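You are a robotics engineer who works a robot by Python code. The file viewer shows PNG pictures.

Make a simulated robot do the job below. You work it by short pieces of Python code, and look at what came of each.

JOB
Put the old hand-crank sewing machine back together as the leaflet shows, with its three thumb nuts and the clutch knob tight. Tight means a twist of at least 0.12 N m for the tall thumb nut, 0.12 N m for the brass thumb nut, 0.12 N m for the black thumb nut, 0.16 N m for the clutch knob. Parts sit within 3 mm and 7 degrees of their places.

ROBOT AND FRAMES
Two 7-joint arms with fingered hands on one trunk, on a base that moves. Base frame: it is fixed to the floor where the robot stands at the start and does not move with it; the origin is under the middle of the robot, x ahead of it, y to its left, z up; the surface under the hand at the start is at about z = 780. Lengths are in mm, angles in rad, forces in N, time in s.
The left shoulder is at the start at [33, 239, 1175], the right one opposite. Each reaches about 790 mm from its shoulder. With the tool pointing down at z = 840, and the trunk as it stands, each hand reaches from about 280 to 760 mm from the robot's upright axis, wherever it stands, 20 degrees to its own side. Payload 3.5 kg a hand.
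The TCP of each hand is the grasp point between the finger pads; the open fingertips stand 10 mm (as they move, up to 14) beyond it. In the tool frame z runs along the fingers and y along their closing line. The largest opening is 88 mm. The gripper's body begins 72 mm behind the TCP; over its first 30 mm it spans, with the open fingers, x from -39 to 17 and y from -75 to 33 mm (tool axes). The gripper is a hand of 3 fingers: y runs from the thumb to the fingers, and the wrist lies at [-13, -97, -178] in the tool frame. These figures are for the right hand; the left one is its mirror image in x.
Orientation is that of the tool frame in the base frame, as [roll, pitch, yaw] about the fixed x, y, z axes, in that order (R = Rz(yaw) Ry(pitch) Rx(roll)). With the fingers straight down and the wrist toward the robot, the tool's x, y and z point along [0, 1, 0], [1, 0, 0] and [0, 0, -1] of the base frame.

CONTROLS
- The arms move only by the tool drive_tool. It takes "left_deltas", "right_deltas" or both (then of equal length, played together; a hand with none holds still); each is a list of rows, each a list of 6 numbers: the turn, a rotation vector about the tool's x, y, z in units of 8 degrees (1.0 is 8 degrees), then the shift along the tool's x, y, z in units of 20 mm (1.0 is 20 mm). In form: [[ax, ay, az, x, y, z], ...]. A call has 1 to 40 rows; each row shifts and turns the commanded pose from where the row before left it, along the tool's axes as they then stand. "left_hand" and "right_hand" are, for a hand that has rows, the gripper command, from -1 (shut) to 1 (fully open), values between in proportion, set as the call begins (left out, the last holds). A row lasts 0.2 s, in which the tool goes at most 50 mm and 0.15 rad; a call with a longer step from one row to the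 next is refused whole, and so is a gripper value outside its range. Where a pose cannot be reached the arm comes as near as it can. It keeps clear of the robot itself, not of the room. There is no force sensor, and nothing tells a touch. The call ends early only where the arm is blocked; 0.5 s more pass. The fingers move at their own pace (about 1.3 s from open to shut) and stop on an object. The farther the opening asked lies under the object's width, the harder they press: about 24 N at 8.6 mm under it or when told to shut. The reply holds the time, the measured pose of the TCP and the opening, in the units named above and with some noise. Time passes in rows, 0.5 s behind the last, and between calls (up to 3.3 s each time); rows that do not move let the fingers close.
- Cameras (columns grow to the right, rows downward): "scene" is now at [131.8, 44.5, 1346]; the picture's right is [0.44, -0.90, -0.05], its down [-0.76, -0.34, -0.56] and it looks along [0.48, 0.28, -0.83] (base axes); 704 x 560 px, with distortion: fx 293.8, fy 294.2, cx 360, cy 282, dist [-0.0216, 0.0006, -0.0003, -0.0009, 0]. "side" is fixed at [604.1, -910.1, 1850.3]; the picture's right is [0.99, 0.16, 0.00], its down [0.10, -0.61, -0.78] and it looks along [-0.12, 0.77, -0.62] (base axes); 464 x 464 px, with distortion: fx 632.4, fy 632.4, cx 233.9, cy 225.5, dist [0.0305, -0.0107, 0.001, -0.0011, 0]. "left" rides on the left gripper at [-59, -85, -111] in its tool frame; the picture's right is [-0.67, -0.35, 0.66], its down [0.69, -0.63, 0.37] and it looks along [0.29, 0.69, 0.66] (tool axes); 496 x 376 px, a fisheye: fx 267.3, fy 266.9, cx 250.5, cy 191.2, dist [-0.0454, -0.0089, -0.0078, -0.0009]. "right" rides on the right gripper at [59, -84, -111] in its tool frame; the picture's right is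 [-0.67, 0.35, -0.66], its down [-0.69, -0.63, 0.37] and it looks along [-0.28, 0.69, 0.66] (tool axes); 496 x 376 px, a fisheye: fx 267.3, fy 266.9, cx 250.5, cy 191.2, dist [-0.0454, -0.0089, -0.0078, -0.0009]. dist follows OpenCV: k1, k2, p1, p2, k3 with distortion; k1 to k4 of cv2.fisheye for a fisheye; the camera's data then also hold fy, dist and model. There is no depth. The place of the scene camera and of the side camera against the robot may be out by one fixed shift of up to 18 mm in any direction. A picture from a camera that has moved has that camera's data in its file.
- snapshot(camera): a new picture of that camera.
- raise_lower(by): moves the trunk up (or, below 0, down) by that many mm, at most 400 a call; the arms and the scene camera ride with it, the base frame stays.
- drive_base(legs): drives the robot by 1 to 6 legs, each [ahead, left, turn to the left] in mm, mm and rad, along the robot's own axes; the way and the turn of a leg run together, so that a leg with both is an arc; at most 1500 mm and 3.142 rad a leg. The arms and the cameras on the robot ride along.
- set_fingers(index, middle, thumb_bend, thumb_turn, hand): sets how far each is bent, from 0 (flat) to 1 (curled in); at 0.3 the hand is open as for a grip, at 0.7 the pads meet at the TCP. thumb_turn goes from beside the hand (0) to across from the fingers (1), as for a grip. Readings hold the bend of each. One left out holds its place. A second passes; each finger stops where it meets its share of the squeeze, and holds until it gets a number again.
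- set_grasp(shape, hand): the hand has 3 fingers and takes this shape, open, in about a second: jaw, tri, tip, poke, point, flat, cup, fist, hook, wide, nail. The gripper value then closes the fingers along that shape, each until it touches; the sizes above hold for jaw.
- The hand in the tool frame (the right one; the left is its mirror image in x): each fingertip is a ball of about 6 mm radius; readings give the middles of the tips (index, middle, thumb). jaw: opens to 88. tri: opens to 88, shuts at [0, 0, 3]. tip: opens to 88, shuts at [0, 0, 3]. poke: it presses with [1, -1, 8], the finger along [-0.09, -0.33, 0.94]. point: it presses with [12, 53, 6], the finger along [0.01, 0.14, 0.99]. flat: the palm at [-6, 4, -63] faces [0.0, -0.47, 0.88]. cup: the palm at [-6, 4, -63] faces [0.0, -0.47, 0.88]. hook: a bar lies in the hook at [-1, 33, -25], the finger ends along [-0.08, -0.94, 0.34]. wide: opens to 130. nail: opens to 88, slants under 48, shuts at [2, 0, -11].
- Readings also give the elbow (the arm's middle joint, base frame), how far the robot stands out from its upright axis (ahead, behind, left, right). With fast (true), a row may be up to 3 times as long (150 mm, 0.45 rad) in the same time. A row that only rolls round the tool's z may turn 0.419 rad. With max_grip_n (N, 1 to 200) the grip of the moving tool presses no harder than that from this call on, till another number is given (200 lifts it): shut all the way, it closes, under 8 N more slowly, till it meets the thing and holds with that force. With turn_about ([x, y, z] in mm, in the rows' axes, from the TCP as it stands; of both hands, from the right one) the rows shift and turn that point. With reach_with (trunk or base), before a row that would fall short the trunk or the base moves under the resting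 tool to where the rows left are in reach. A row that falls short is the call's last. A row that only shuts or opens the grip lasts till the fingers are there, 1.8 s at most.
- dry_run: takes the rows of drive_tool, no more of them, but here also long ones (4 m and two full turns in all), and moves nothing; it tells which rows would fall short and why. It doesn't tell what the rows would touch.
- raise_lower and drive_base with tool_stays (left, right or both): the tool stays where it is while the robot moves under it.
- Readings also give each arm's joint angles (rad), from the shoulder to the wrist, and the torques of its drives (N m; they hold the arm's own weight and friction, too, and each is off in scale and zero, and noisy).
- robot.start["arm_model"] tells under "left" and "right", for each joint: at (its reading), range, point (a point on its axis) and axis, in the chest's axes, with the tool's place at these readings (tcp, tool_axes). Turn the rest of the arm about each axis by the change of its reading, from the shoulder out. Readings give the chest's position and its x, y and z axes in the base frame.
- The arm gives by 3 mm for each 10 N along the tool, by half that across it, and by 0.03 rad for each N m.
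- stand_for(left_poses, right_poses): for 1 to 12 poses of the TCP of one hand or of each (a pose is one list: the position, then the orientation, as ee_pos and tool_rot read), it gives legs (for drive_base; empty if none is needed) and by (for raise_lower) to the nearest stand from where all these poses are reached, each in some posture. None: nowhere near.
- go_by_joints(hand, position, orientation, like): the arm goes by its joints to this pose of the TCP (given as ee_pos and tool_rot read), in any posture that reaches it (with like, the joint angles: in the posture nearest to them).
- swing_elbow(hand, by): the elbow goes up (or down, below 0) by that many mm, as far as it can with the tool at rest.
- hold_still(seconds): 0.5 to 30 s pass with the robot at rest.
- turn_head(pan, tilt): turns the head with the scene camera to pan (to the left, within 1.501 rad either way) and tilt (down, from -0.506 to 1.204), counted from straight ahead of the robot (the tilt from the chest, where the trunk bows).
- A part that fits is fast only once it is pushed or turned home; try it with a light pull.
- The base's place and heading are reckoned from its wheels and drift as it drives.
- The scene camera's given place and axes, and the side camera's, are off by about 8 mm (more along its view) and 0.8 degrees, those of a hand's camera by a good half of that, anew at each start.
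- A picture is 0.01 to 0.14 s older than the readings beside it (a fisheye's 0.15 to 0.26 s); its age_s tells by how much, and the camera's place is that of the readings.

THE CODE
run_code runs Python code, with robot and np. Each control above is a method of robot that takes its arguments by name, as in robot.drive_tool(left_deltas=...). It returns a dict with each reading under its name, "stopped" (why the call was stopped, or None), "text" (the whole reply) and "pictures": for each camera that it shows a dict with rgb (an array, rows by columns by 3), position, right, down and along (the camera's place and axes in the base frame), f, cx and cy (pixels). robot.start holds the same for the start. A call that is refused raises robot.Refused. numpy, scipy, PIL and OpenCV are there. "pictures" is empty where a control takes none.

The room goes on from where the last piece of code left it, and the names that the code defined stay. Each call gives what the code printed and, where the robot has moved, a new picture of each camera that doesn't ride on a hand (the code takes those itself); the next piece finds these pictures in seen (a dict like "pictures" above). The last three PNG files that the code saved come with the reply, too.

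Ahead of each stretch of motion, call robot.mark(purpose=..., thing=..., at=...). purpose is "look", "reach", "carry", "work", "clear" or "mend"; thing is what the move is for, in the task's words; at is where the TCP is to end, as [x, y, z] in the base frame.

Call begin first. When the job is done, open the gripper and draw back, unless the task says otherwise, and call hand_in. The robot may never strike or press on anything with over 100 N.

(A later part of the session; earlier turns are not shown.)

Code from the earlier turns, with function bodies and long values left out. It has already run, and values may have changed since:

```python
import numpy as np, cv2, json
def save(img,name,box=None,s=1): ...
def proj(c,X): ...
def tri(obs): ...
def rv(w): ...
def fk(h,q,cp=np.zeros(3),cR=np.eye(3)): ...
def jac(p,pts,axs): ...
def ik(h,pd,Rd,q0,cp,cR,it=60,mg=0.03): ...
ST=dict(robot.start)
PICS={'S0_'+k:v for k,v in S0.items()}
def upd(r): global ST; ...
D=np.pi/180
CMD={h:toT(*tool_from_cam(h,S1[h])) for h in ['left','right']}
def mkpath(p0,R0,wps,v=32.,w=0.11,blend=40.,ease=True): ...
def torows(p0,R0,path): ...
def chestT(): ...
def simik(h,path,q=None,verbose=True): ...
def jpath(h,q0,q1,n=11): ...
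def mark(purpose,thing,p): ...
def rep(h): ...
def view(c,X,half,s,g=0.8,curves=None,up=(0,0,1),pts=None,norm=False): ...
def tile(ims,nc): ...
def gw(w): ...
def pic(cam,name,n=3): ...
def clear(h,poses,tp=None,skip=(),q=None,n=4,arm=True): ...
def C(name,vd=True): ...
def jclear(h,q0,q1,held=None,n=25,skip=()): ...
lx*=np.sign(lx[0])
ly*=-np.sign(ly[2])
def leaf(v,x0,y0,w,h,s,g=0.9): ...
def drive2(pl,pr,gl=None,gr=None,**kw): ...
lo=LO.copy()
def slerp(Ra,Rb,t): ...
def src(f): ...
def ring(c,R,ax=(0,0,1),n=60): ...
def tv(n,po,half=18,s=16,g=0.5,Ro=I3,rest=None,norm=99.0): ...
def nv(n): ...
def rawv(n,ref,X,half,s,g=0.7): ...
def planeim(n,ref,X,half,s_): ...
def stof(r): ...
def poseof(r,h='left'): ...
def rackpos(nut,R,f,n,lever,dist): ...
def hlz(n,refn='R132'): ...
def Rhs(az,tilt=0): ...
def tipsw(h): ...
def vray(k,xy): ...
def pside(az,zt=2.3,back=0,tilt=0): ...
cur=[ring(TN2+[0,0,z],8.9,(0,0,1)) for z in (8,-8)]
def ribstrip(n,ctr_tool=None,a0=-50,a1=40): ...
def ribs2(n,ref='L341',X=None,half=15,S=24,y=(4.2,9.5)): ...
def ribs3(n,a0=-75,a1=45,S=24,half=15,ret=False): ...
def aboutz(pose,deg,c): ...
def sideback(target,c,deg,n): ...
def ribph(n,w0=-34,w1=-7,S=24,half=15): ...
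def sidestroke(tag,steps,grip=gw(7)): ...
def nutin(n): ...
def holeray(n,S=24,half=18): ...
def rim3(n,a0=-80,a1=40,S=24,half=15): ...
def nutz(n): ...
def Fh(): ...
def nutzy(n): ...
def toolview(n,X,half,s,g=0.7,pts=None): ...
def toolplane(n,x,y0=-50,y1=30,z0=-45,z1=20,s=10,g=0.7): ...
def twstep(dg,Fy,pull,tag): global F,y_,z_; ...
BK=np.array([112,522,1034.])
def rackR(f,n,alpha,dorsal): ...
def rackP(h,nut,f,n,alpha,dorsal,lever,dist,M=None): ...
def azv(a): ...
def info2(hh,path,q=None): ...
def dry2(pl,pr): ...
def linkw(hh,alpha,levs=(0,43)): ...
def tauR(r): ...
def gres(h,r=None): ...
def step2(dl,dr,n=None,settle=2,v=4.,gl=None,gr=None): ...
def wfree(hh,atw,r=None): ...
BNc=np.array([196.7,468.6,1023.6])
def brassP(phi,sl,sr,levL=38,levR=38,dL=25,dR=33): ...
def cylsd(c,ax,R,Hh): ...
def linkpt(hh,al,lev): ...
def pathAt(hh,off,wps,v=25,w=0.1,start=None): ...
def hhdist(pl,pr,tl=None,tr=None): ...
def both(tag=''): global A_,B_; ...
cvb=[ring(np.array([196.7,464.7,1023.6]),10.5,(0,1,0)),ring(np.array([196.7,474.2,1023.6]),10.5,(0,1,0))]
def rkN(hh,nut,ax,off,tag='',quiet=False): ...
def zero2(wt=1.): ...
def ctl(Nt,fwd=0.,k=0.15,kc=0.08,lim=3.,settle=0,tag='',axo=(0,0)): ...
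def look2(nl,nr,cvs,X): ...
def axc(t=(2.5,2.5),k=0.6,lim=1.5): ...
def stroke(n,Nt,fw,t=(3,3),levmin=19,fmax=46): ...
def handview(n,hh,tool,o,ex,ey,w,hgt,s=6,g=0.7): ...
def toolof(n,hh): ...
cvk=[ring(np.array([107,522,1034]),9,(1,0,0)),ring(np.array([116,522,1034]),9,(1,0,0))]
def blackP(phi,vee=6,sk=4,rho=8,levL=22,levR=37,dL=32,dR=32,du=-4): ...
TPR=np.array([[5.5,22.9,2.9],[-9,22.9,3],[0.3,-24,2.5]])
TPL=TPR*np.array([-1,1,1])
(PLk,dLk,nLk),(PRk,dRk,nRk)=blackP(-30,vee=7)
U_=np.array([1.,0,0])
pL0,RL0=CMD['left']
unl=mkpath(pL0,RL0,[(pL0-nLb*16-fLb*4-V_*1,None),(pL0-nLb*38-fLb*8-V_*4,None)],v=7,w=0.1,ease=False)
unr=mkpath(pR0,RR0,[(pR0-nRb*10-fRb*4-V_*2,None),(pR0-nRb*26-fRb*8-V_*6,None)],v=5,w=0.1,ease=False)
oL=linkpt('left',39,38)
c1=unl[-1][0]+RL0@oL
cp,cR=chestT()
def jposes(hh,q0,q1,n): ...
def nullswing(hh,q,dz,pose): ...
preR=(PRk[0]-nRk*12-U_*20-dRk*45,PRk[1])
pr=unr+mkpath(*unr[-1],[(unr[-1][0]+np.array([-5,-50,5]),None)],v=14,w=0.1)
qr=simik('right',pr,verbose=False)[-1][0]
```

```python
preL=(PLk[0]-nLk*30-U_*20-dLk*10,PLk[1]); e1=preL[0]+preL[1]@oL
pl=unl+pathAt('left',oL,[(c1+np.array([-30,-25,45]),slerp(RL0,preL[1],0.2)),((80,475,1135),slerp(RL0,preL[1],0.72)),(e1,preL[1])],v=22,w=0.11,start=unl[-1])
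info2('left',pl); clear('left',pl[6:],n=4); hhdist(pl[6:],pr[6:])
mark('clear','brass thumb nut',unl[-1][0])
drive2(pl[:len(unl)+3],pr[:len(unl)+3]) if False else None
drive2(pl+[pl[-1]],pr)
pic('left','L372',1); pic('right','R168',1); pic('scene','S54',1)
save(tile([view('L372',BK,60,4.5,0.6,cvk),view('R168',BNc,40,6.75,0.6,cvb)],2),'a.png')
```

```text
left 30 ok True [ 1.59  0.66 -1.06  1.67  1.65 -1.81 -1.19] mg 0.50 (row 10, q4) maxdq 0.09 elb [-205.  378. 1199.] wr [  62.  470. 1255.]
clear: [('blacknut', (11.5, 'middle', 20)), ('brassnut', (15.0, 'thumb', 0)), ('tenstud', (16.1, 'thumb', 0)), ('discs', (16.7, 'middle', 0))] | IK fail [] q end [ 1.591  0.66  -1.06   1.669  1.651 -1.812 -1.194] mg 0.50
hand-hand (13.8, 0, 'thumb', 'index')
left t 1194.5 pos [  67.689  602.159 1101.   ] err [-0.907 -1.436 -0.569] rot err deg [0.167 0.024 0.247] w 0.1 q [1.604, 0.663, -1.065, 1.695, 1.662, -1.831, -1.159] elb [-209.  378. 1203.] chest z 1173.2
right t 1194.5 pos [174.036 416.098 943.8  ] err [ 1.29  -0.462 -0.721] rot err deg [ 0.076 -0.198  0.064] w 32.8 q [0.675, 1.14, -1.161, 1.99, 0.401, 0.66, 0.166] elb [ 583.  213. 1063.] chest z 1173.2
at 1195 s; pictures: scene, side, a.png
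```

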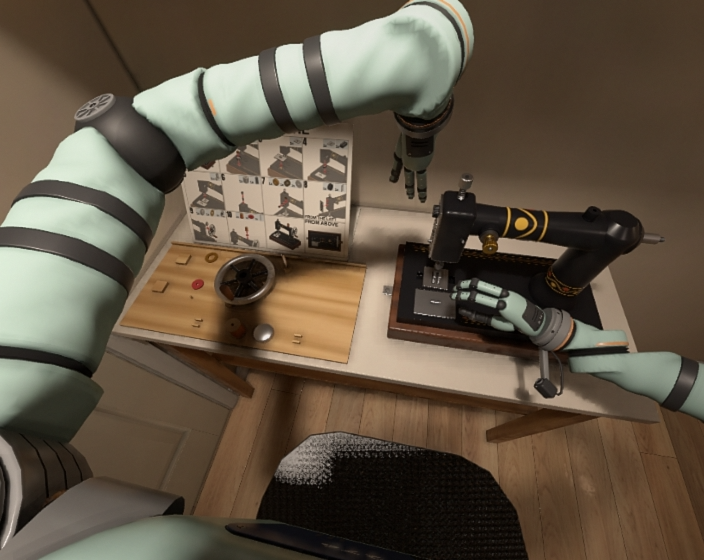

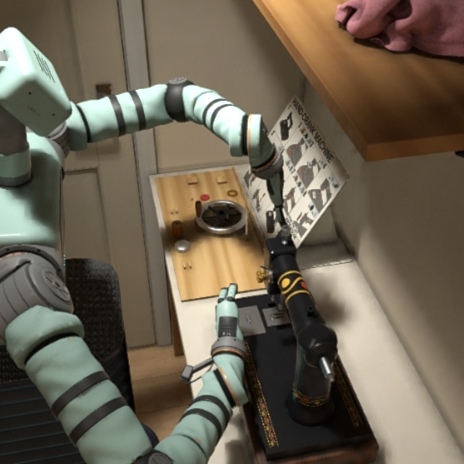

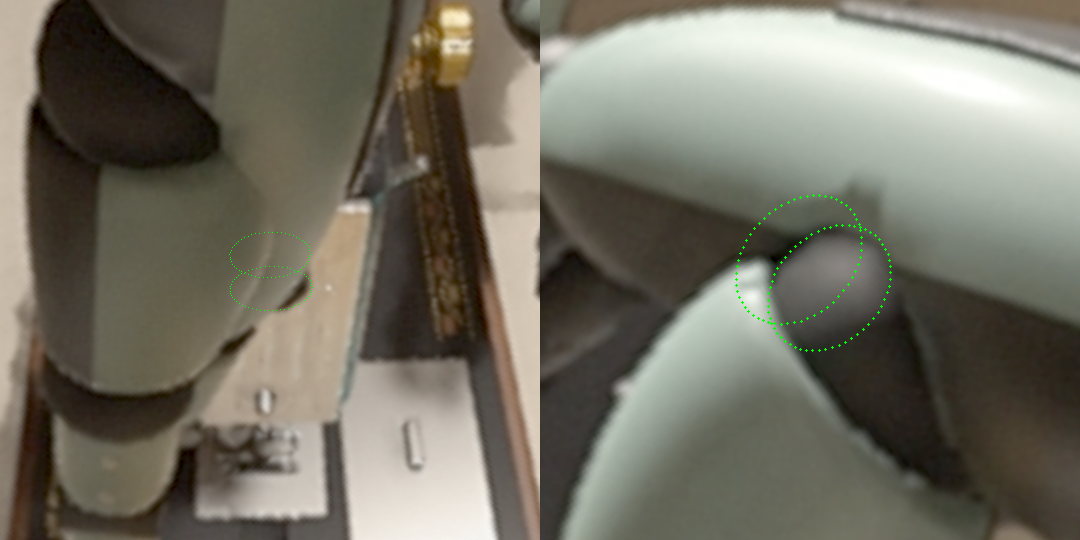

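```python
mark('reach','black thumb nut',PRk[0])
upd(robot.set_grasp(shape='jaw',hand='left'))
upd(robot.swing_elbow(hand='right',by=100)); rep('right')
Rm=slerp(CMD['right'][1],preR[1],0.55)
pr=mkpath(*CMD['right'],[((105,420,965),Rm),(preR[0],preR[1],16),(PRk[0]-dRk*10-U_*3,None,11),(PRk[0],None,8)],v=22,w=0.1)
pl=mkpath(*CMD['left'],[(PLk[0]-nLk*8-U_*3,None),PLk],v=5,w=0.1); pl=[CMD['left']]*(len(pr)-len(pl))+pl
info2('right',pr); clear('right',pr,n=4); clear('left',pl,tp=TPL,n=4); hhdist(pl,pr,TPL,TPR)
(eLk,_,_),(eRk,_,_)=blackP(-30,vee=7,levL=38,levR=22,dL=21,dR=21,du=0)
qe=simik('right',pr,verbose=False)[-1][0]
clear('right',[eRk],q=qe,n=5); clear('left',[eLk],tp=TPL,n=5); hhdist([eLk],[eRk],TPL,TPR)
print(robot.dry_run(left_deltas=torows(*CMD['left'],pl),right_deltas=torows(*CMD['right'],pr))['text'][:400])
```

```text
right t 1196.9 pos [173.685 416.016 943.8  ] err [ 0.939 -0.544 -0.721] rot err deg [ 0.131 -0.215  0.064] w 32.8 q [1.349, 1.119, -2.042, 1.983, 0.878, 1.148, -0.447] elb [ 547.  299. 1162.] chest z 1174.7
right 22 ok True [ 0.92  0.31 -1.26  1.89  1.69  2.17 -2.36] mg 0.20 (row 8, q4) maxdq 0.19 elb [368. 304. 975.] wr [ 81. 311. 996.]
clear: [('plate', (2.8, 'middle', 21)), ('pinlo', (7.9, 'middle', 21)), ('head', (8.1, 'middle', 21)), ('blacknut', (10.8, 'middle', 21))] | IK fail [] q end [ 0.918  0.307 -1.261  1.89   1.694  2.168 -2.36 ] mg 0.20
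clear: [('plate', (2.1, 'middle', 21)), ('head', (7.7, 'middle', 21)), ('blacknut', (9.2, 'middle', 21)), ('pinhi', (17.1, 'middle', 21))] | IK fail [] q end [ 1.558  0.602 -1.103  1.692  1.577 -1.798 -1.126] mg 0.82
hand-hand (31.8, 21, 'index', 'index')
clear: [('plate', (-2.2, 'middle', 0)), ('blacknut', (0.8, 'middle', 0)), ('head', (3.1, 'middle', 0)), ('pinhi', (5.7, 'middle', 0)), ('pinlo', (18.7, 'middle', 0))] | IK fail [] q end [ 0.954  0.334 -1.248  1.865  1.772  2.119 -2.306] mg 0.65
clear: [('blacknut', (-3.0, 'middle', 0)), ('plate', (-1.2, 'middle', 0)), ('head', (4.1, 'middle', 0)), ('pinhi', (4.6, 'middle', 0)), ('topstud', (26.5, 'middle', 0))] | IK fail [] q end [ 1.572  0.615 -1.12   1.766  1.601 -1.828 -1.046] mg 0.75
hand-hand (10.5, 0, 'index', 'index')
every row is in reach
left fingertips at the last pose, as now bent (base frame): [[573.0, 116.0, 1024.0], [579.0, 104.0, 1026.0], [601.0, 138.0, 1119.0]]
right fingertips at the last pose, as now bent (base frame): [[524.0, 103.0, 972.0], [527.0, 89.0, 970.0], [494.0, 94.0, 936.0]]
at 1197 s; pictures: scene, side
```

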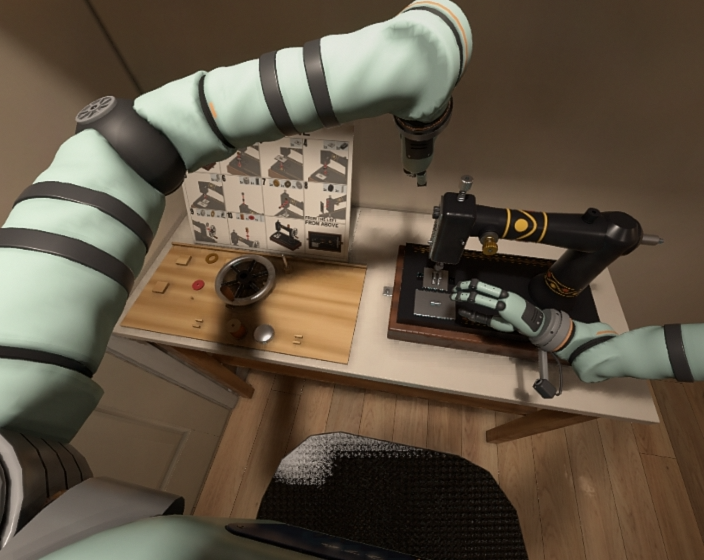

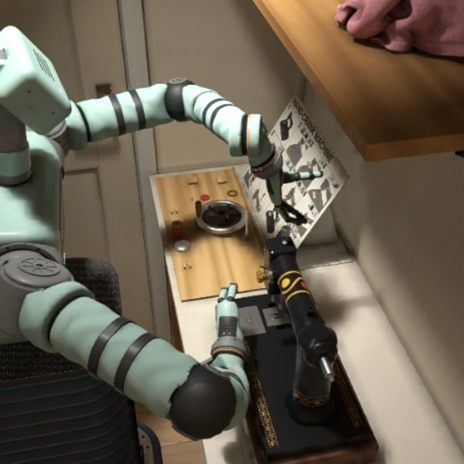

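```python
drive2(pl+[pl[-1]]*2,pr+[pr[-1]]*2,gl=gw(35))
NUT=np.array([109.,521,1033]); AX=(1,0,0); OFFL=21
both()
pic('left','L373',1); pic('right','R169',1); pic('scene','S55',1)
cvk=[ring(np.array([108,521,1033]),9.5,(1,0,0)),ring(np.array([117,521,1033]),9.5,(1,0,0))]
def look3(nl,nr,ns):
    pts=np.r_[linkw('right',B_['al'],(0,20,43)),linkw('left',A_['al'],(0,20,43))]
    save(tile([view(nl,NUT,50,4.5,0.6,cvk,pts=pts),view(nr,NUT,50,4.5,0.6,cvk,pts=pts),view(ns,NUT,50,4.5,0.6,cvk,pts=pts)],3),'a.png')
look3('L373','R169','S55')
```

```text
left t 1201.7 pos [  90.097  593.562 1072.9  ] err [0.803 0.054 1.294] rot err deg [ 0.001 -0.096  0.164] w 34.7 q [1.576, 0.599, -1.108, 1.7, 1.588, -1.81, -1.101] elb [-192.  384. 1182.] chest z 1173.2
right t 1201.7 pos [ 87.33  508.541 955.1  ] err [-0.917 -1.505 -1.65 ] rot err deg [ 0.145 -0.265 -0.014] w 32.8 q [0.93, 0.316, -1.276, 1.909, 1.679, 2.203, -2.377] elb [367. 306. 978.] chest z 1173.2
 l tip [ 9.3 24.5  2.7] al 70.6 lev 24.1 dist 32.1 axo -2.7 F [-0.3  0.4 -0.6] N -0.2 ft -0.7 fa 0.3 err [0.8 0.1 1.3]
 r tip [-8.8 22.9  4.2] al 71.9 lev 38.7 dist 33.3 axo -4.9 F [0.  0.6 0.3] N -0.5 ft -0.4 fa 0.0 err [-0.9 -1.5 -1.7]
at 1202 s; pictures: scene, side, a.png
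```

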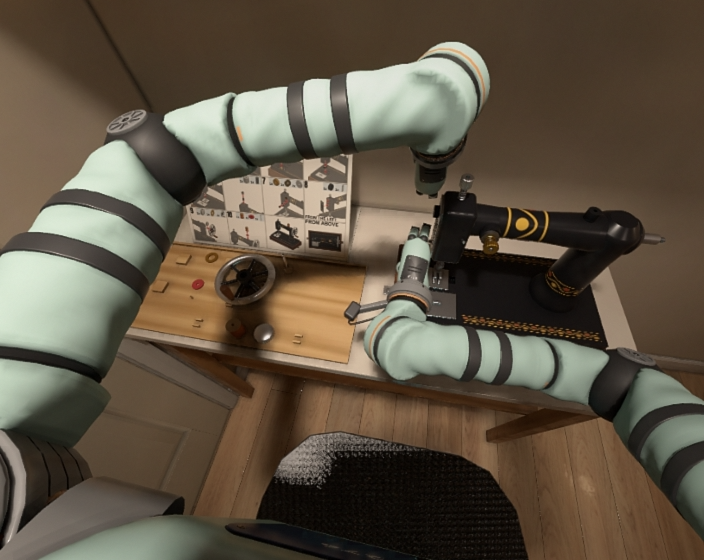

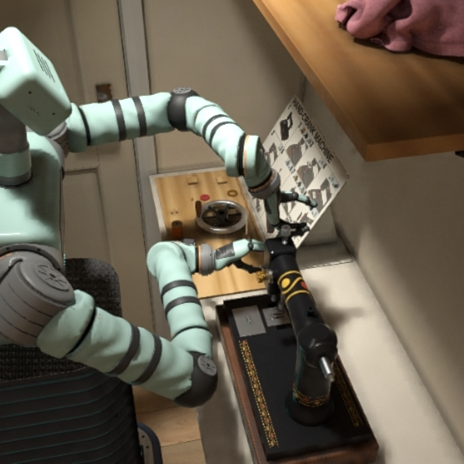

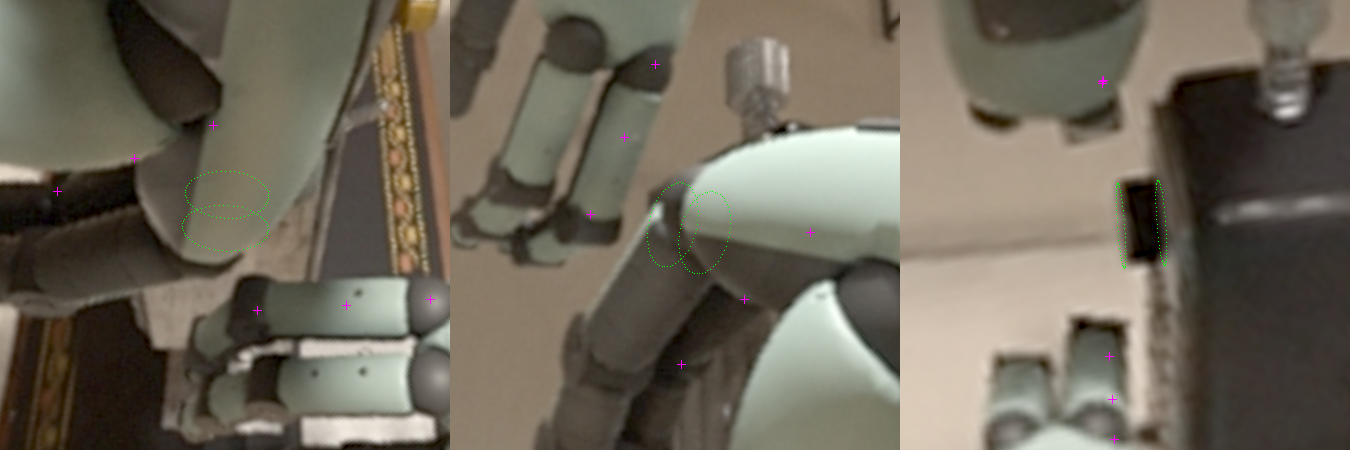

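```python
zero2(0.8)
mark('work','black thumb nut',PRk[0]+nRk*20+dRk*15+U_*8)
pl=mkpath(*CMD['left'],[(CMD['left'][0]+U_*6.5+nLk*6,None),(CMD['left'][0]+U_*7+nLk*14,None)],v=4.5,w=0.1)
pr=mkpath(*CMD['right'],[(CMD['right'][0]+U_*8.5+nRk*7,None),(CMD['right'][0]+U_*9+nRk*15,None)],v=5,w=0.1)
drive2(pl+[pl[-1]]*2,pr+[pr[-1]]*2); both()
pic('left','L374',1); pic('right','R170',1); pic('scene','S56',1); look3('L374','R170','S56')
```

```text
left t 1203.8 pos [  94.575  585.267 1063.3  ] err [-1.719  0.185  2.875] rot err deg [-0.442 -0.397  0.321] w 34.5 q [1.567, 0.585, -1.121, 1.712, 1.58, -1.808, -1.073] elb [-187.  384. 1182.] chest z 1174.2
right t 1203.8 pos [ 95.905 514.622 967.7  ] err [-1.343 -1.285 -2.858] rot err deg [ 0.068 -0.429 -0.066] w 32.2 q [0.939, 0.346, -1.246, 1.948, 1.703, 2.197, -2.402] elb [377. 307. 982.] chest z 1174.2
 l tip [ 9.6 21.9  3.3] al 72.7 lev 24.2 dist 20.7 axo 1.8 F [0.5 3.5 7.8] N 8.3 ft 2.0 fa -0.5 err [-1.7  0.2  2.9]
 r tip [-8.5 19.8  1.5] al 74.6 lev 36.6 dist 21.1 axo 3.1 F [-2.8 -3.4 -6.5] N 7.3 ft 0.4 fa 2.8 err [-1.3 -1.3 -2.9]
at 1204 s; pictures: scene, side, a.png
```

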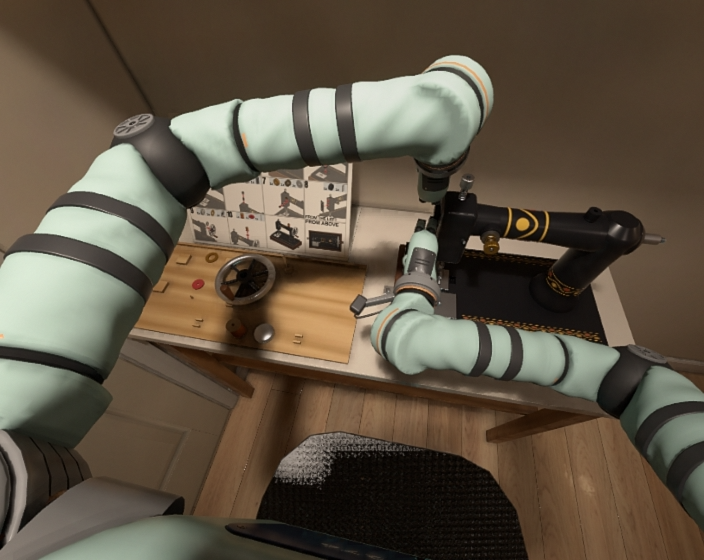

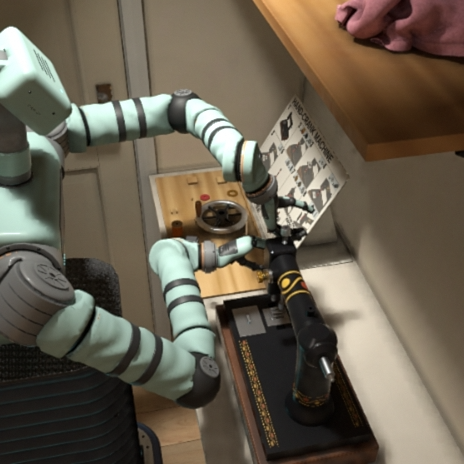

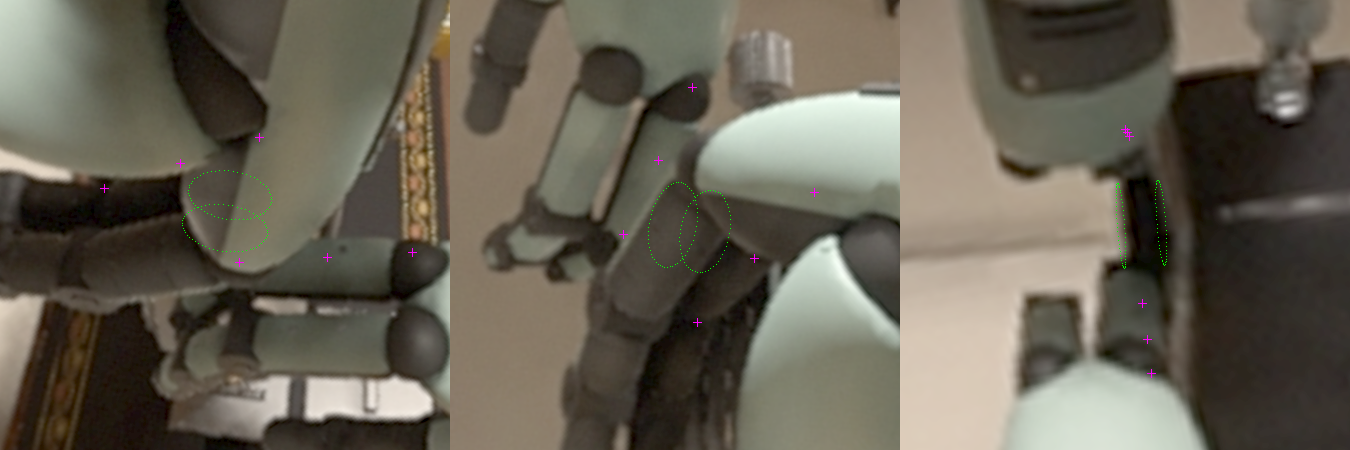

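```python
def fac(t=3.5,k=0.25,lim=1.5): return tuple(float(np.clip(k*(t+X['F']@np.array(AX,float)),-lim,lim)) for X in (A_,B_))
ctl(15,(-1,0.7),k=0.25,kc=0.0,lim=2,axo=(3.2,0.3),settle=1)
for i in range(4):
    if min(A_['N'],B_['N'])>28: break
    ctl(32,(-1,0.8),k=0.25,kc=0.05,lim=3.2,axo=fac())
    if max(np.linalg.norm(A_['F']),np.linalg.norm(B_['F']))>40 or min(A_['axo'],B_['axo'])<1.5: break
pic('left','L375',1); pic('right','R171',1); pic('scene','S57',1); look3('L375','R171','S57')
print(ST['left_fingertips'],ST['right_fingertips'])
```

```text
l tip [ 9.6 21.9  3.3] al 72.7 lev 24.0 dist 20.6 axo 2.0 F [-5.   9.1 13.3] N 16.1 ft 0.9 fa 5.0 err [-4.4  2.   3.6]
 r tip [-8.3 20.   3. ] al 74.3 lev 36.7 dist 20.9 axo 3.1 F [  0.2  -7.3 -11.6] N 13.6 ft 2.0 fa -0.2 err [-2.1 -2.3 -4.3]
 l tip [ 9.6 21.9  3.3] al 72.7 lev 24.2 dist 20.6 axo 2.0 F [-6.8 16.4 20.2] N 26.0 ft -0.5 fa 6.8 err [-4.1  4.9  5.1]
 r tip [-8.3 20.   3. ] al 74.3 lev 38.5 dist 19.6 axo 3.2 F [ -0.9 -15.  -18.4] N 22.8 ft 6.5 fa 0.9 err [-3.1 -4.8 -5. ]
 l tip [ 9.7 23.3  4.5] al 71.5 lev 24.5 dist 19.9 axo 1.5 F [-4.6 19.5 20.7] N 28.4 ft -2.2 fa 4.6 err [-3.9  6.3  5.6]
 r tip [-8.3 20.   3. ] al 74.3 lev 38.5 dist 19.5 axo 3.4 F [ -2.9 -20.8 -24.9] N 31.1 ft 9.4 fa 2.9 err [-3.6 -6.1 -7. ]
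[[-5.1, 23.2, 2.7], [9.7, 23.3, 4.5], [-0.3, -24.6, 2.2]] [[5.5, 22.9, 2.9], [-8.3, 20.0, 3.0], [0.3, -23.6, 2.2]]
at 1207 s; pictures: scene, side, a.png
```

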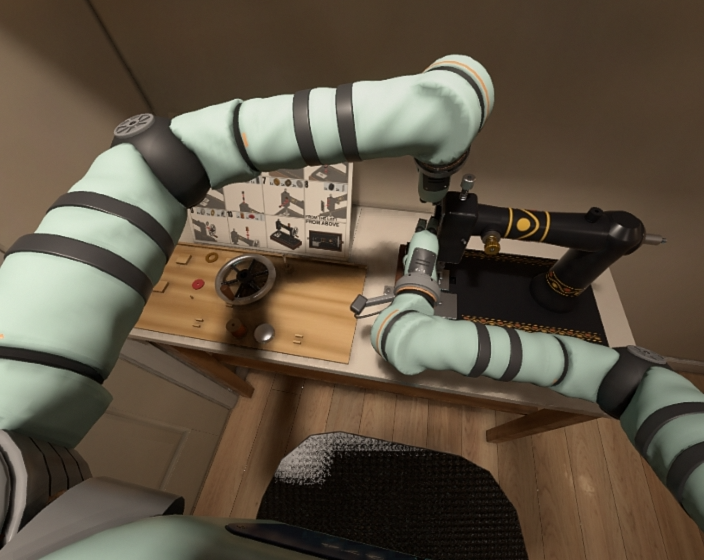

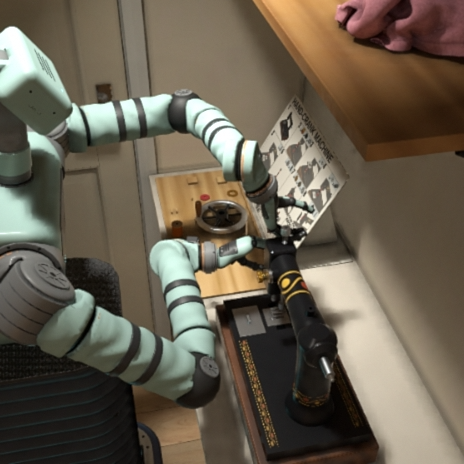

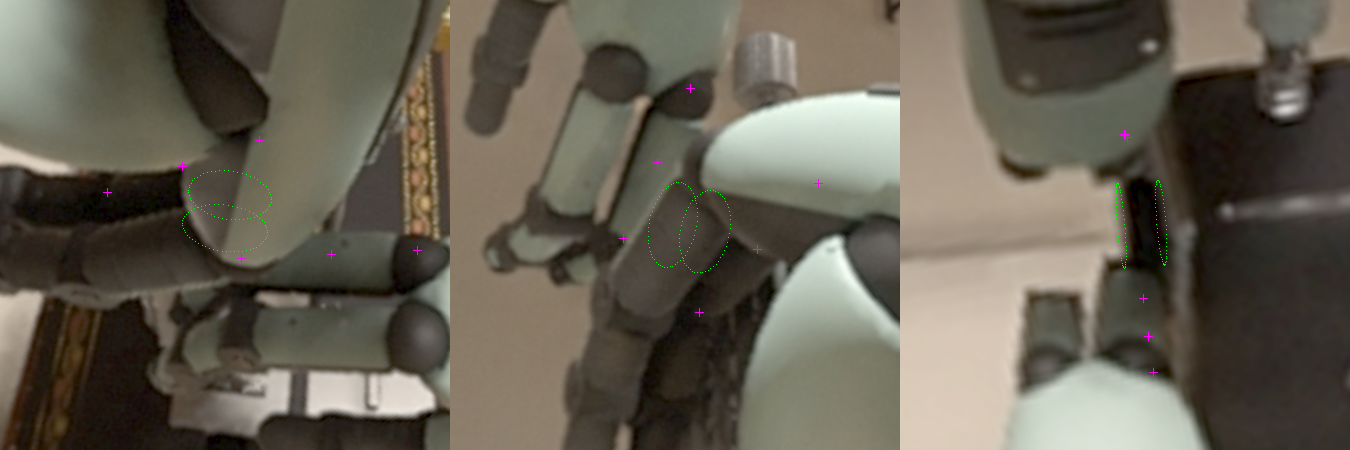

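```python
def fac2(t=(6,4),k=0.25,lim=1.2): return tuple(float(np.clip(k*(tt+X['F']@np.array(AX,float)),-lim,lim)) for tt,X in zip(t,(A_,B_)))
for i in range(6):
    fw=(-3 if A_['lev']<36 else 0, (1.5 if i<2 else 2.6) if B_['lev']>23 else 0)
    ctl(33,fw,k=0.15,kc=0.04,lim=2,axo=fac2())
    if max(np.linalg.norm(A_['F']),np.linalg.norm(B_['F']))>44 or min(A_['axo'],B_['axo'])<0 or min(A_['N'],B_['N'])<20: print('break'); break
pic('left','L376',1); pic('right','R172',1); pic('scene','S58',1); look3('L376','R172','S58')
print(ST['left_fingertips'],ST['right_fingertips'])
```

```text
l tip [ 9.8 22.3  3.4] al 72.4 lev 24.5 dist 22.9 axo 1.2 F [-1.  24.7 17.6] N 29.0 ft -8.8 fa 1.0 err [-4.8 10.   7.1]
 r tip [-8.8 21.1  2.7] al 73.4 lev 37.8 dist 20.0 axo 2.5 F [ -5.1 -25.3 -27.6] N 35.0 ft 13.3 fa 5.1 err [-4.9 -6.5 -7.9]
 l tip [ 9.3 24.   4.8] al 70.9 lev 24.9 dist 22.5 axo 1.9 F [-1.1 27.2 14.6] N 28.4 ft -12.1 fa 1.1 err [-5.3 12.9  6.4]
 r tip [-9.2 23.   2.5] al 71.8 lev 36.2 dist 20.0 axo 3.9 F [ -7.3 -26.1 -29. ] N 36.2 ft 14.6 fa 7.3 err [-3.3 -5.9 -8.6]
 l tip [ 8.9 24.   2.9] al 71.0 lev 25.7 dist 20.5 axo 2.2 F [-4.  34.2 15.4] N 33.2 ft -17.4 fa 4.0 err [-6.2 13.7  4.9]
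 r tip [-10.2  26.2   3.6] al 69.2 lev 33.1 dist 17.5 axo 2.9 F [ -5.  -26.  -29.3] N 35.7 ft 16.1 fa 5.0 err [-3.7 -3.8 -7.4]
 l tip [ 9.1 21.8  2.9] al 72.8 lev 28.6 dist 21.6 axo 2.9 F [-4.2 33.  14.9] N 31.5 ft -17.9 fa 4.2 err [-5.9 13.3  5.6]
 r tip [-9.6 24.5  3.5] al 70.6 lev 32.4 dist 19.7 axo 1.4 F [ -4.6 -25.9 -27.1] N 33.9 ft 16.0 fa 4.6 err [-5.1 -6.2 -7.5]
 l tip [ 8.8 23.1  3.6] al 71.7 lev 28.6 dist 20.9 axo 3.0 F [-2.5 37.4 15.8] N 35.2 ft -20.3 fa 2.5 err [-6.5 16.   3.9]
 r tip [-9.5 24.8  3.3] al 70.3 lev 27.0 dist 18.4 axo 3.4 F [ -4.1 -25.7 -27.1] N 33.7 ft 16.0 fa 4.1 err [-2.7 -2.9 -7.1]
 l tip [ 8.7 23.4  3.1] al 71.5 lev 33.4 dist 21.6 axo 2.6 F [-2.2 35.9 15.4] N 33.9 ft -19.4 fa 2.2 err [-7.8 14.7  5.4]
 r tip [-9.7 23.6  4. ] al 71.3 lev 26.7 dist 19.7 axo 2.1 F [ -3.5 -24.8 -24.8] N 31.5 ft 15.4 fa 3.5 err [-4.2 -5.6 -7. ]
[[-5.1, 23.2, 2.7], [8.7, 23.4, 3.1], [-0.3, -24.6, 2.2]] [[5.5, 22.9, 2.9], [-9.7, 23.6, 4.0], [0.3, -23.6, 2.2]]
at 1212 s; pictures: scene, side, a.png
```

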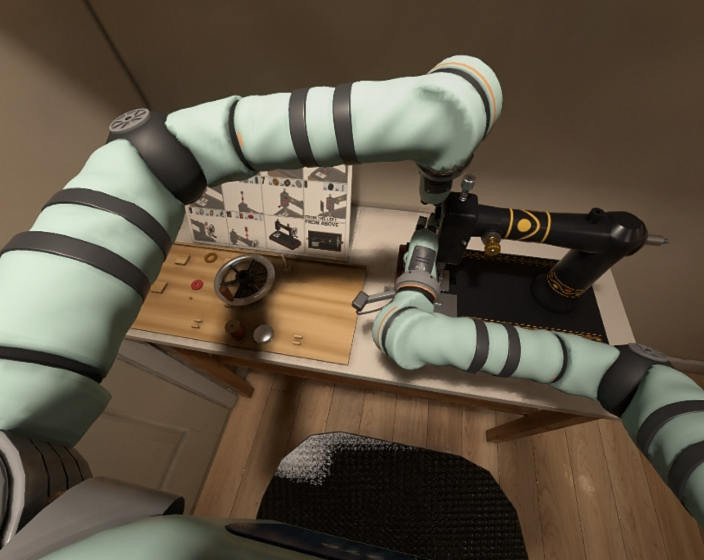

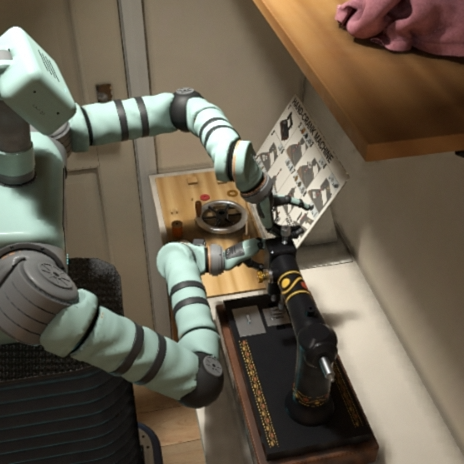

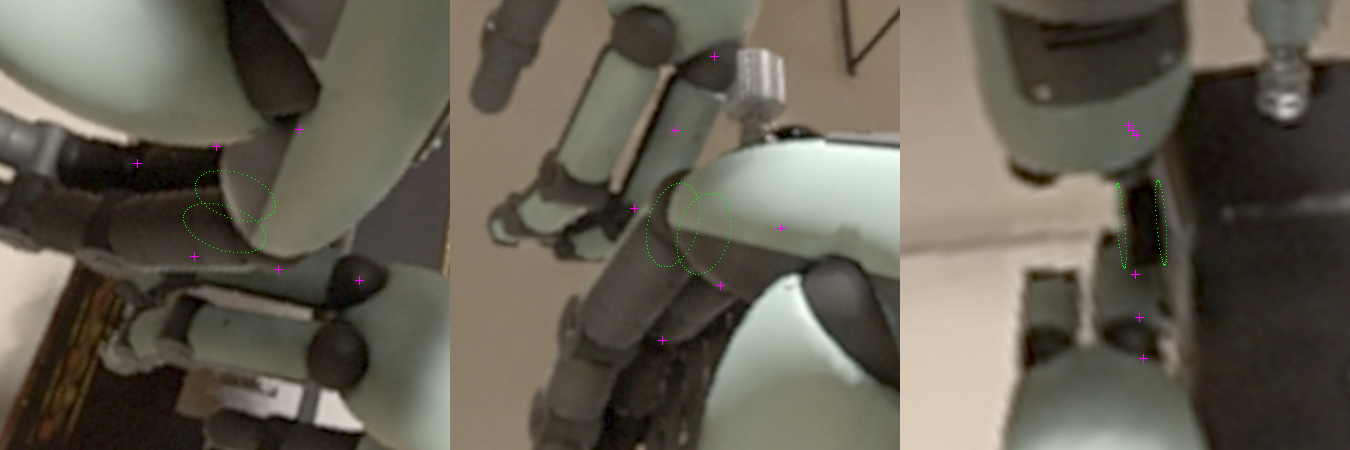

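```python
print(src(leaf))
save(leaf('L35',0,0,430,310,2.6),'a.png'); save(leaf('L2',0,0,430,310,2.6),'b.png')
```

```text
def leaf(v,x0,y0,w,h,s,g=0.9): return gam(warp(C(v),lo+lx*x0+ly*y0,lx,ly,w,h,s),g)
at 1212 s; pictures: a.png, b.png
```

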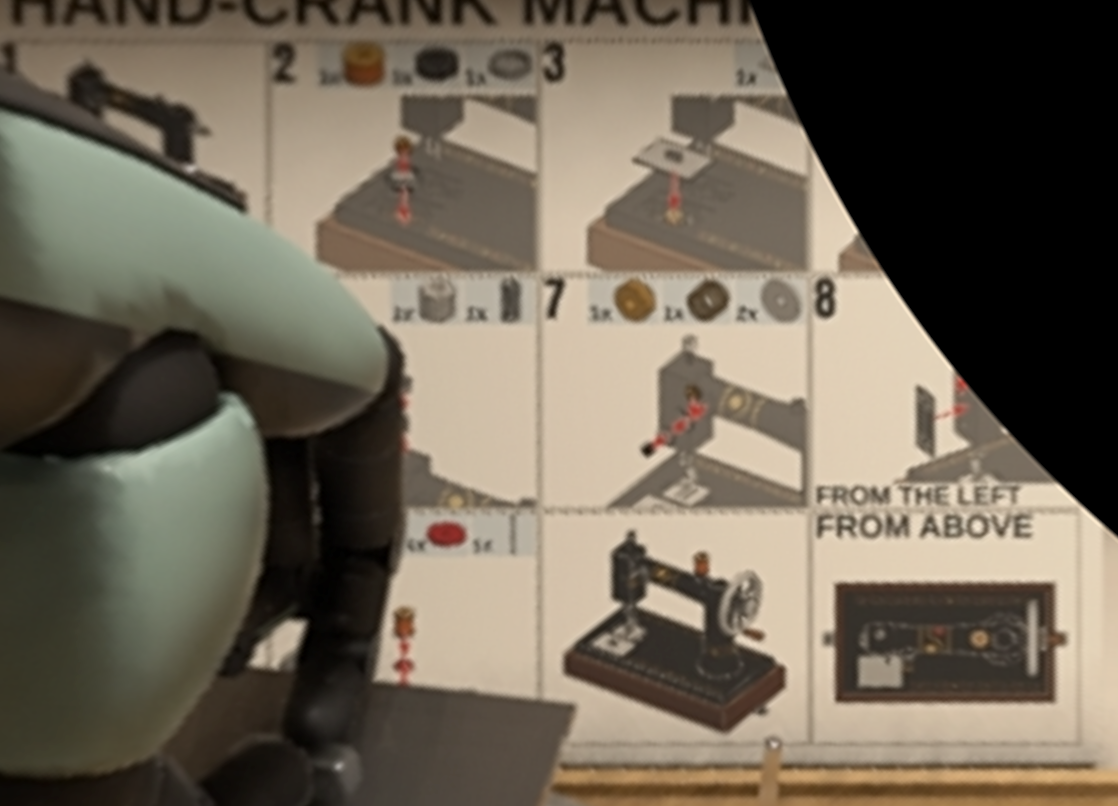

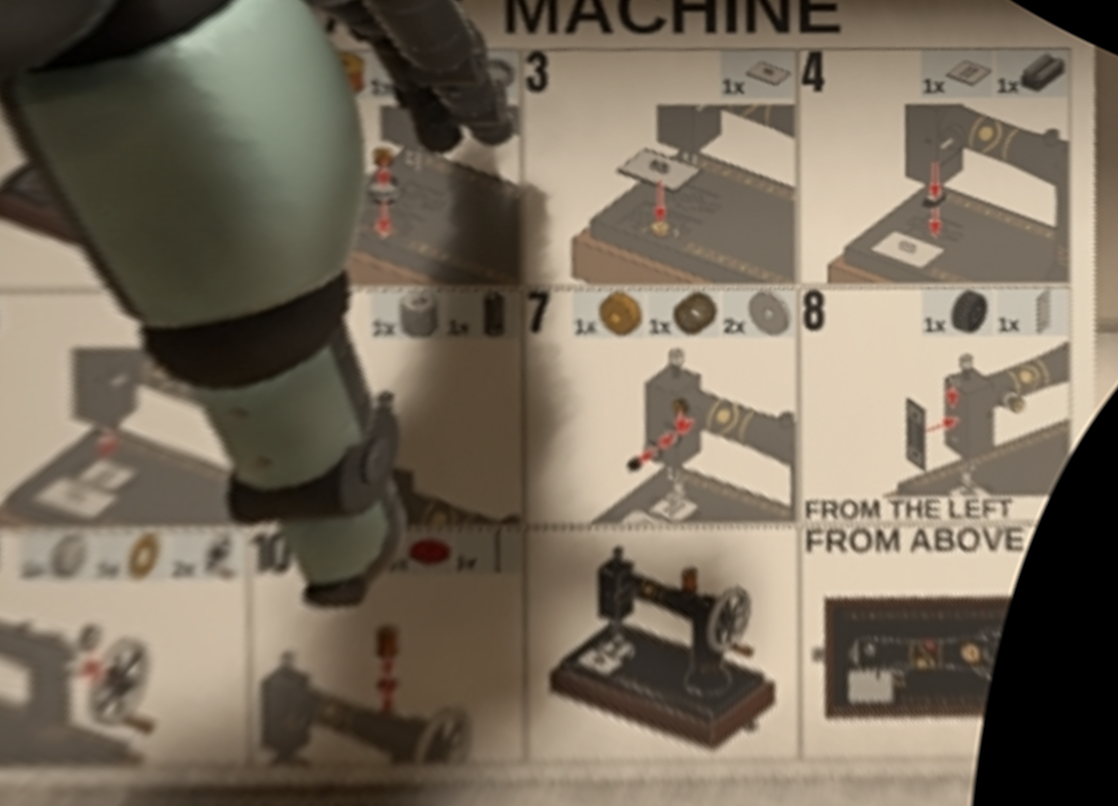

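```python
def best_views(X,nmax=12,maxang=52,sep=25):
    L=[]
    for n in PICS:
        try: c=C(n)
        except Exception: continue
        d=X-c['position']; r=np.linalg.norm(d); a=np.arccos(d@c['along']/r)/D
        p=proj(c,X[None])[0]; H_,W_=c['rgb'].shape[:2]
        if a<maxang and 20<p[0]<W_-20 and 20<p[1]<H_-20: L.append((r/c['f'],n,c['position']))
    L.sort(key=lambda x:x[0]); out=[]
    for l in L:
        if all(np.linalg.norm(l[2]-o[2])>sep for o in out): out.append(l)
        if len(out)>=nmax: break
    return [o[1] for o in out]
X9=lo+lx*48+ly*250
ns=best_views(X9,12,sep=35); print(ns)
ims=[]
for n in ns:
    im=np.ascontiguousarray(leaf(n,-15,195,125,105,2.7)); cv2.putText(im,n,(4,16),0,.5,(255,0,0),1); ims.append(im)
save(tile(ims,4),'a.png')
```

```text
['L31', 'L79', 'L250', 'L1', 'L87', 'L35', 'L2', 'L144', 'L4', 'L49', 'L47', 'L67']
at 1212 s; pictures: a.png
```

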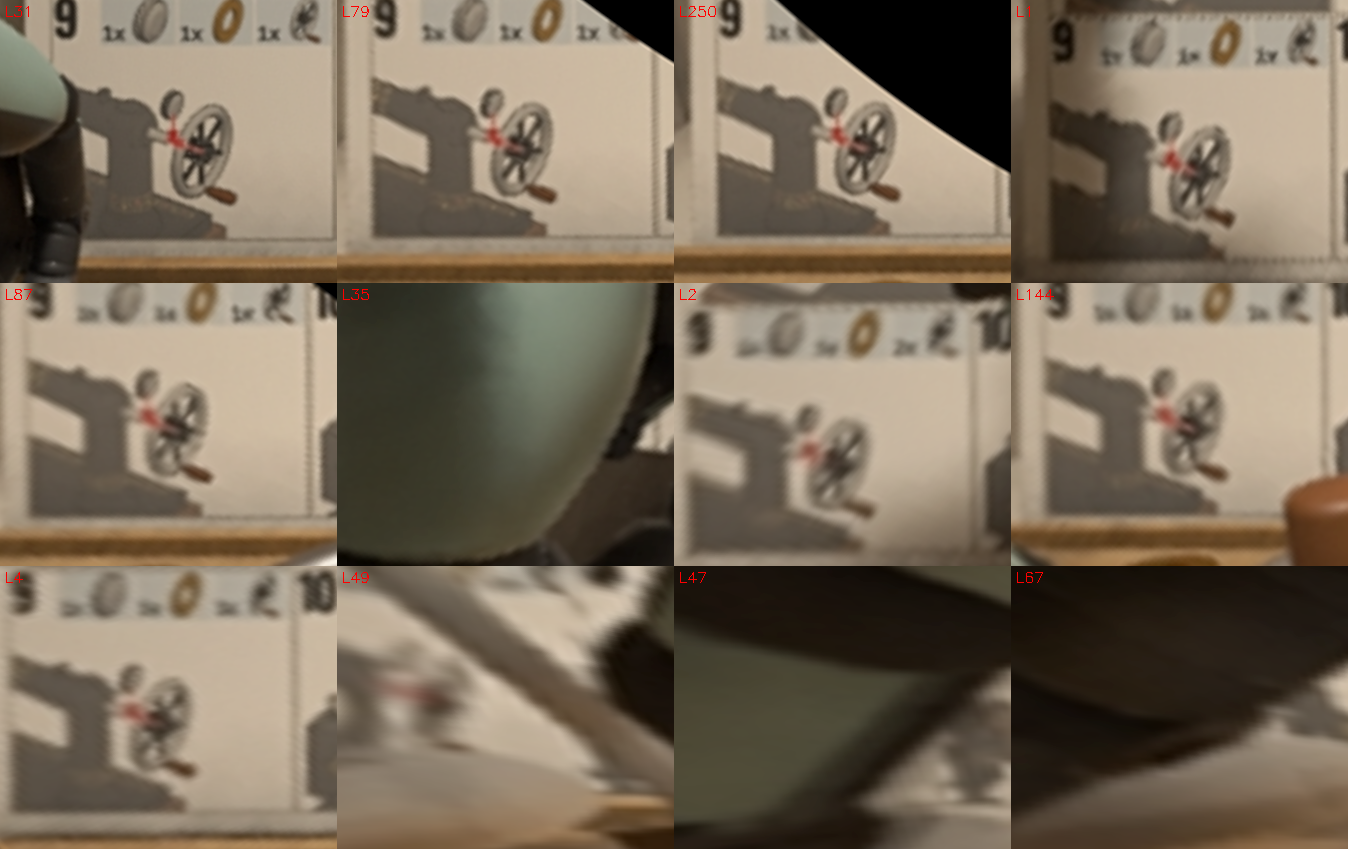

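```python
XW=np.array([-282,487,815.])
ns=best_views(XW,12,maxang=45,sep=45); print(ns)
ims=[]
for n in ns:
    im=view(n,XW,90,1.85,0.7); cv2.putText(im,n+str(C(n)['position'].round()),(4,16),0,.45,(255,0,0),1); ims.append(im)
save(tile(ims,4),'a.png')
XS=np.array([445,521,1023.])
ns=best_views(XS,12,maxang=55,sep=30); print(ns)
ims=[]
for n in ns:
    im=view(n,XS,50,3.3,0.6); cv2.putText(im,n+str(C(n)['position'].round()),(4,16),0,.45,(255,0,0),1); ims.append(im)
save(tile(ims,4),'b.png')
```

```text
['L87', 'L144', 'L35', 'L149', 'L50', 'L47', 'L67', 'S0_left', 'S1_left', 'R168', 'R166', 'R162']
['L164', 'L174', 'L124', 'L336', 'L156', 'L331_1', 'L161', 'L142', 'L148', 'L104', 'L359_5', 'L10']
at 1212 s; pictures: a.png, b.png
```

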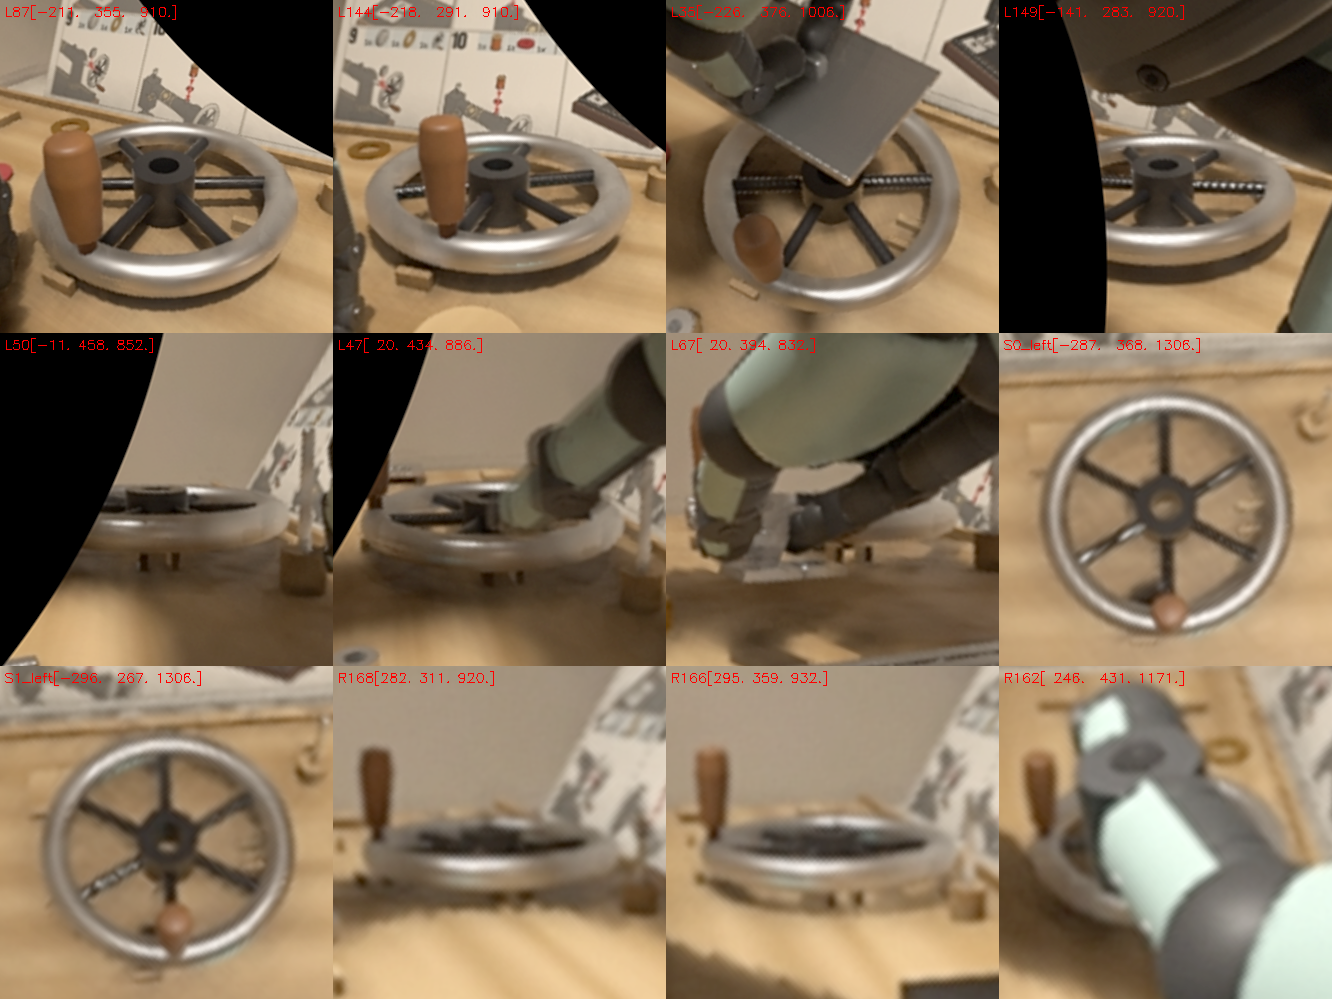

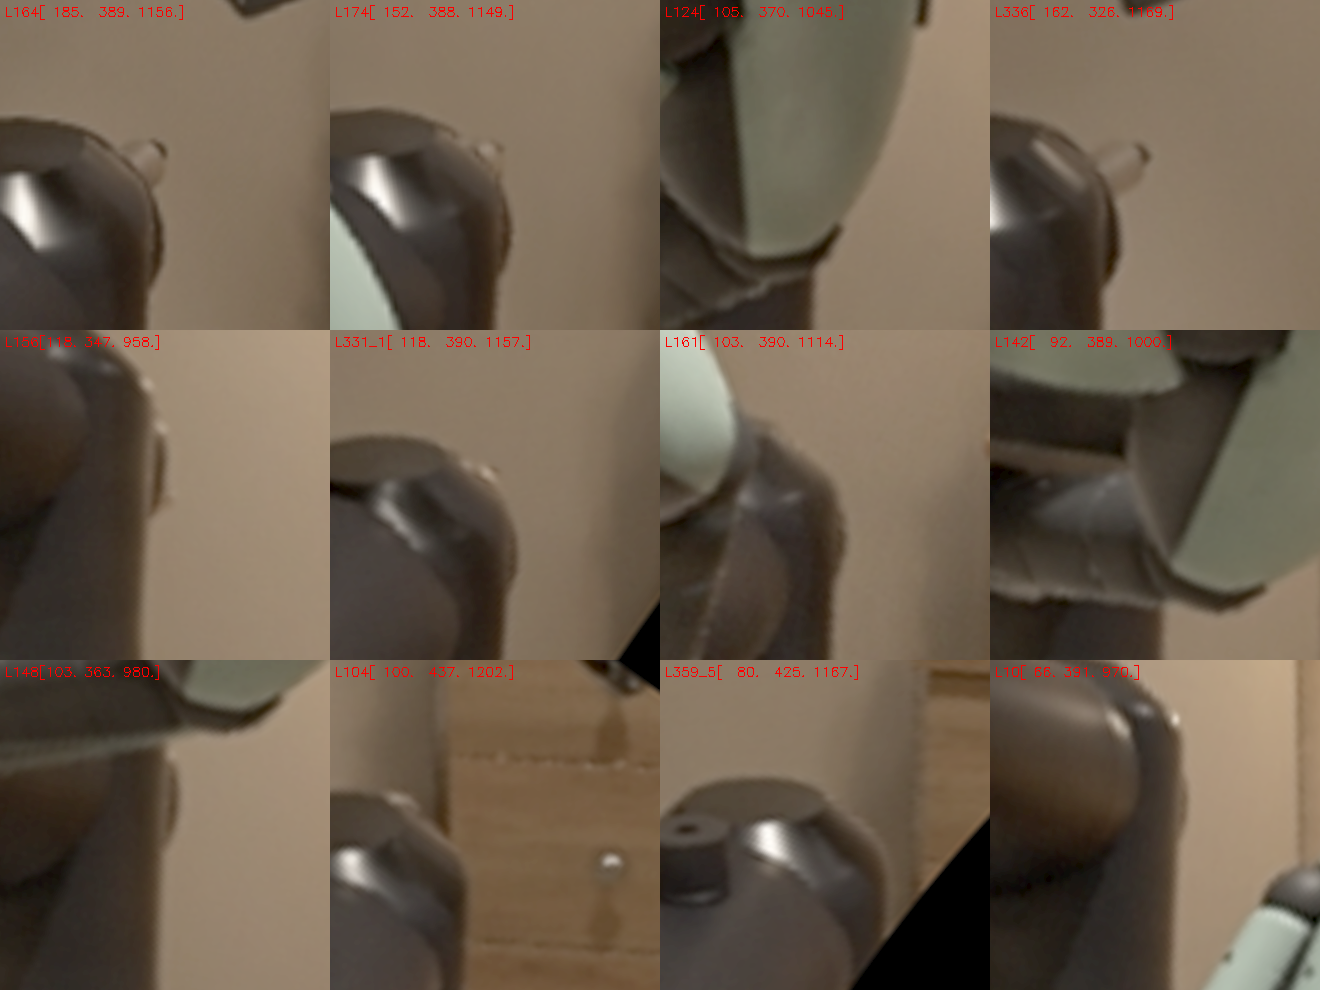

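```python
def wheelcurves(c,zr,Rr,rr,zh,Rh,Rb,zb,a0=-90):
    c=np.array(c,float); Z=np.array([0,0,1.]); cv=[ring(np.r_[c,zr],Rr+rr,Z),ring(np.r_[c,zr+rr],Rr,Z),ring(np.r_[c,zh],Rh,Z),ring(np.r_[c,zh],Rb,Z),ring(np.r_[c,zb],Rh,Z)]
    for k in range(6): cv.append(np.array([np.r_[c,zr]+azv(a0+60*k)*r for r in np.arange(Rh,Rr-rr,3)]))
    return cv
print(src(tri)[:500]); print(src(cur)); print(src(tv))
wc=wheelcurves((-282,487),808,62,7.5,822,16,7.5,796)
save(tile([view(n,(-282,487,812),(85,55),4,0.7,wc) for n in ['L87','L144','L50','L149','L47','R166']],2),'a.png')
```

```text
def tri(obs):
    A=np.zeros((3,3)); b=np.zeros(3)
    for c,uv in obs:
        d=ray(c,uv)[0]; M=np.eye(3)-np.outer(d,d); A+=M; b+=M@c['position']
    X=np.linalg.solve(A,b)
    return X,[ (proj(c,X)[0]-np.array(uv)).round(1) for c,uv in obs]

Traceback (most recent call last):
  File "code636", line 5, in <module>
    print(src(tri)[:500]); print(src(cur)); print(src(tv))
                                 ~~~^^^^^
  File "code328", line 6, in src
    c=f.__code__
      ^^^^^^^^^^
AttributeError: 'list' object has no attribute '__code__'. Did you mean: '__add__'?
at 1212 s; pictures: none, as the robot has not moved
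```

```python
wc=wheelcurves((-282,487),808,62,7.5,822,16,7.5,796)
save(tile([view(n,(-282,487,812),(85,55),4,0.7,wc) for n in ['L87','L144','L50','L149','L47','R166']],2),'a.png')
```

```text
at 1212 s; pictures: a.png
```

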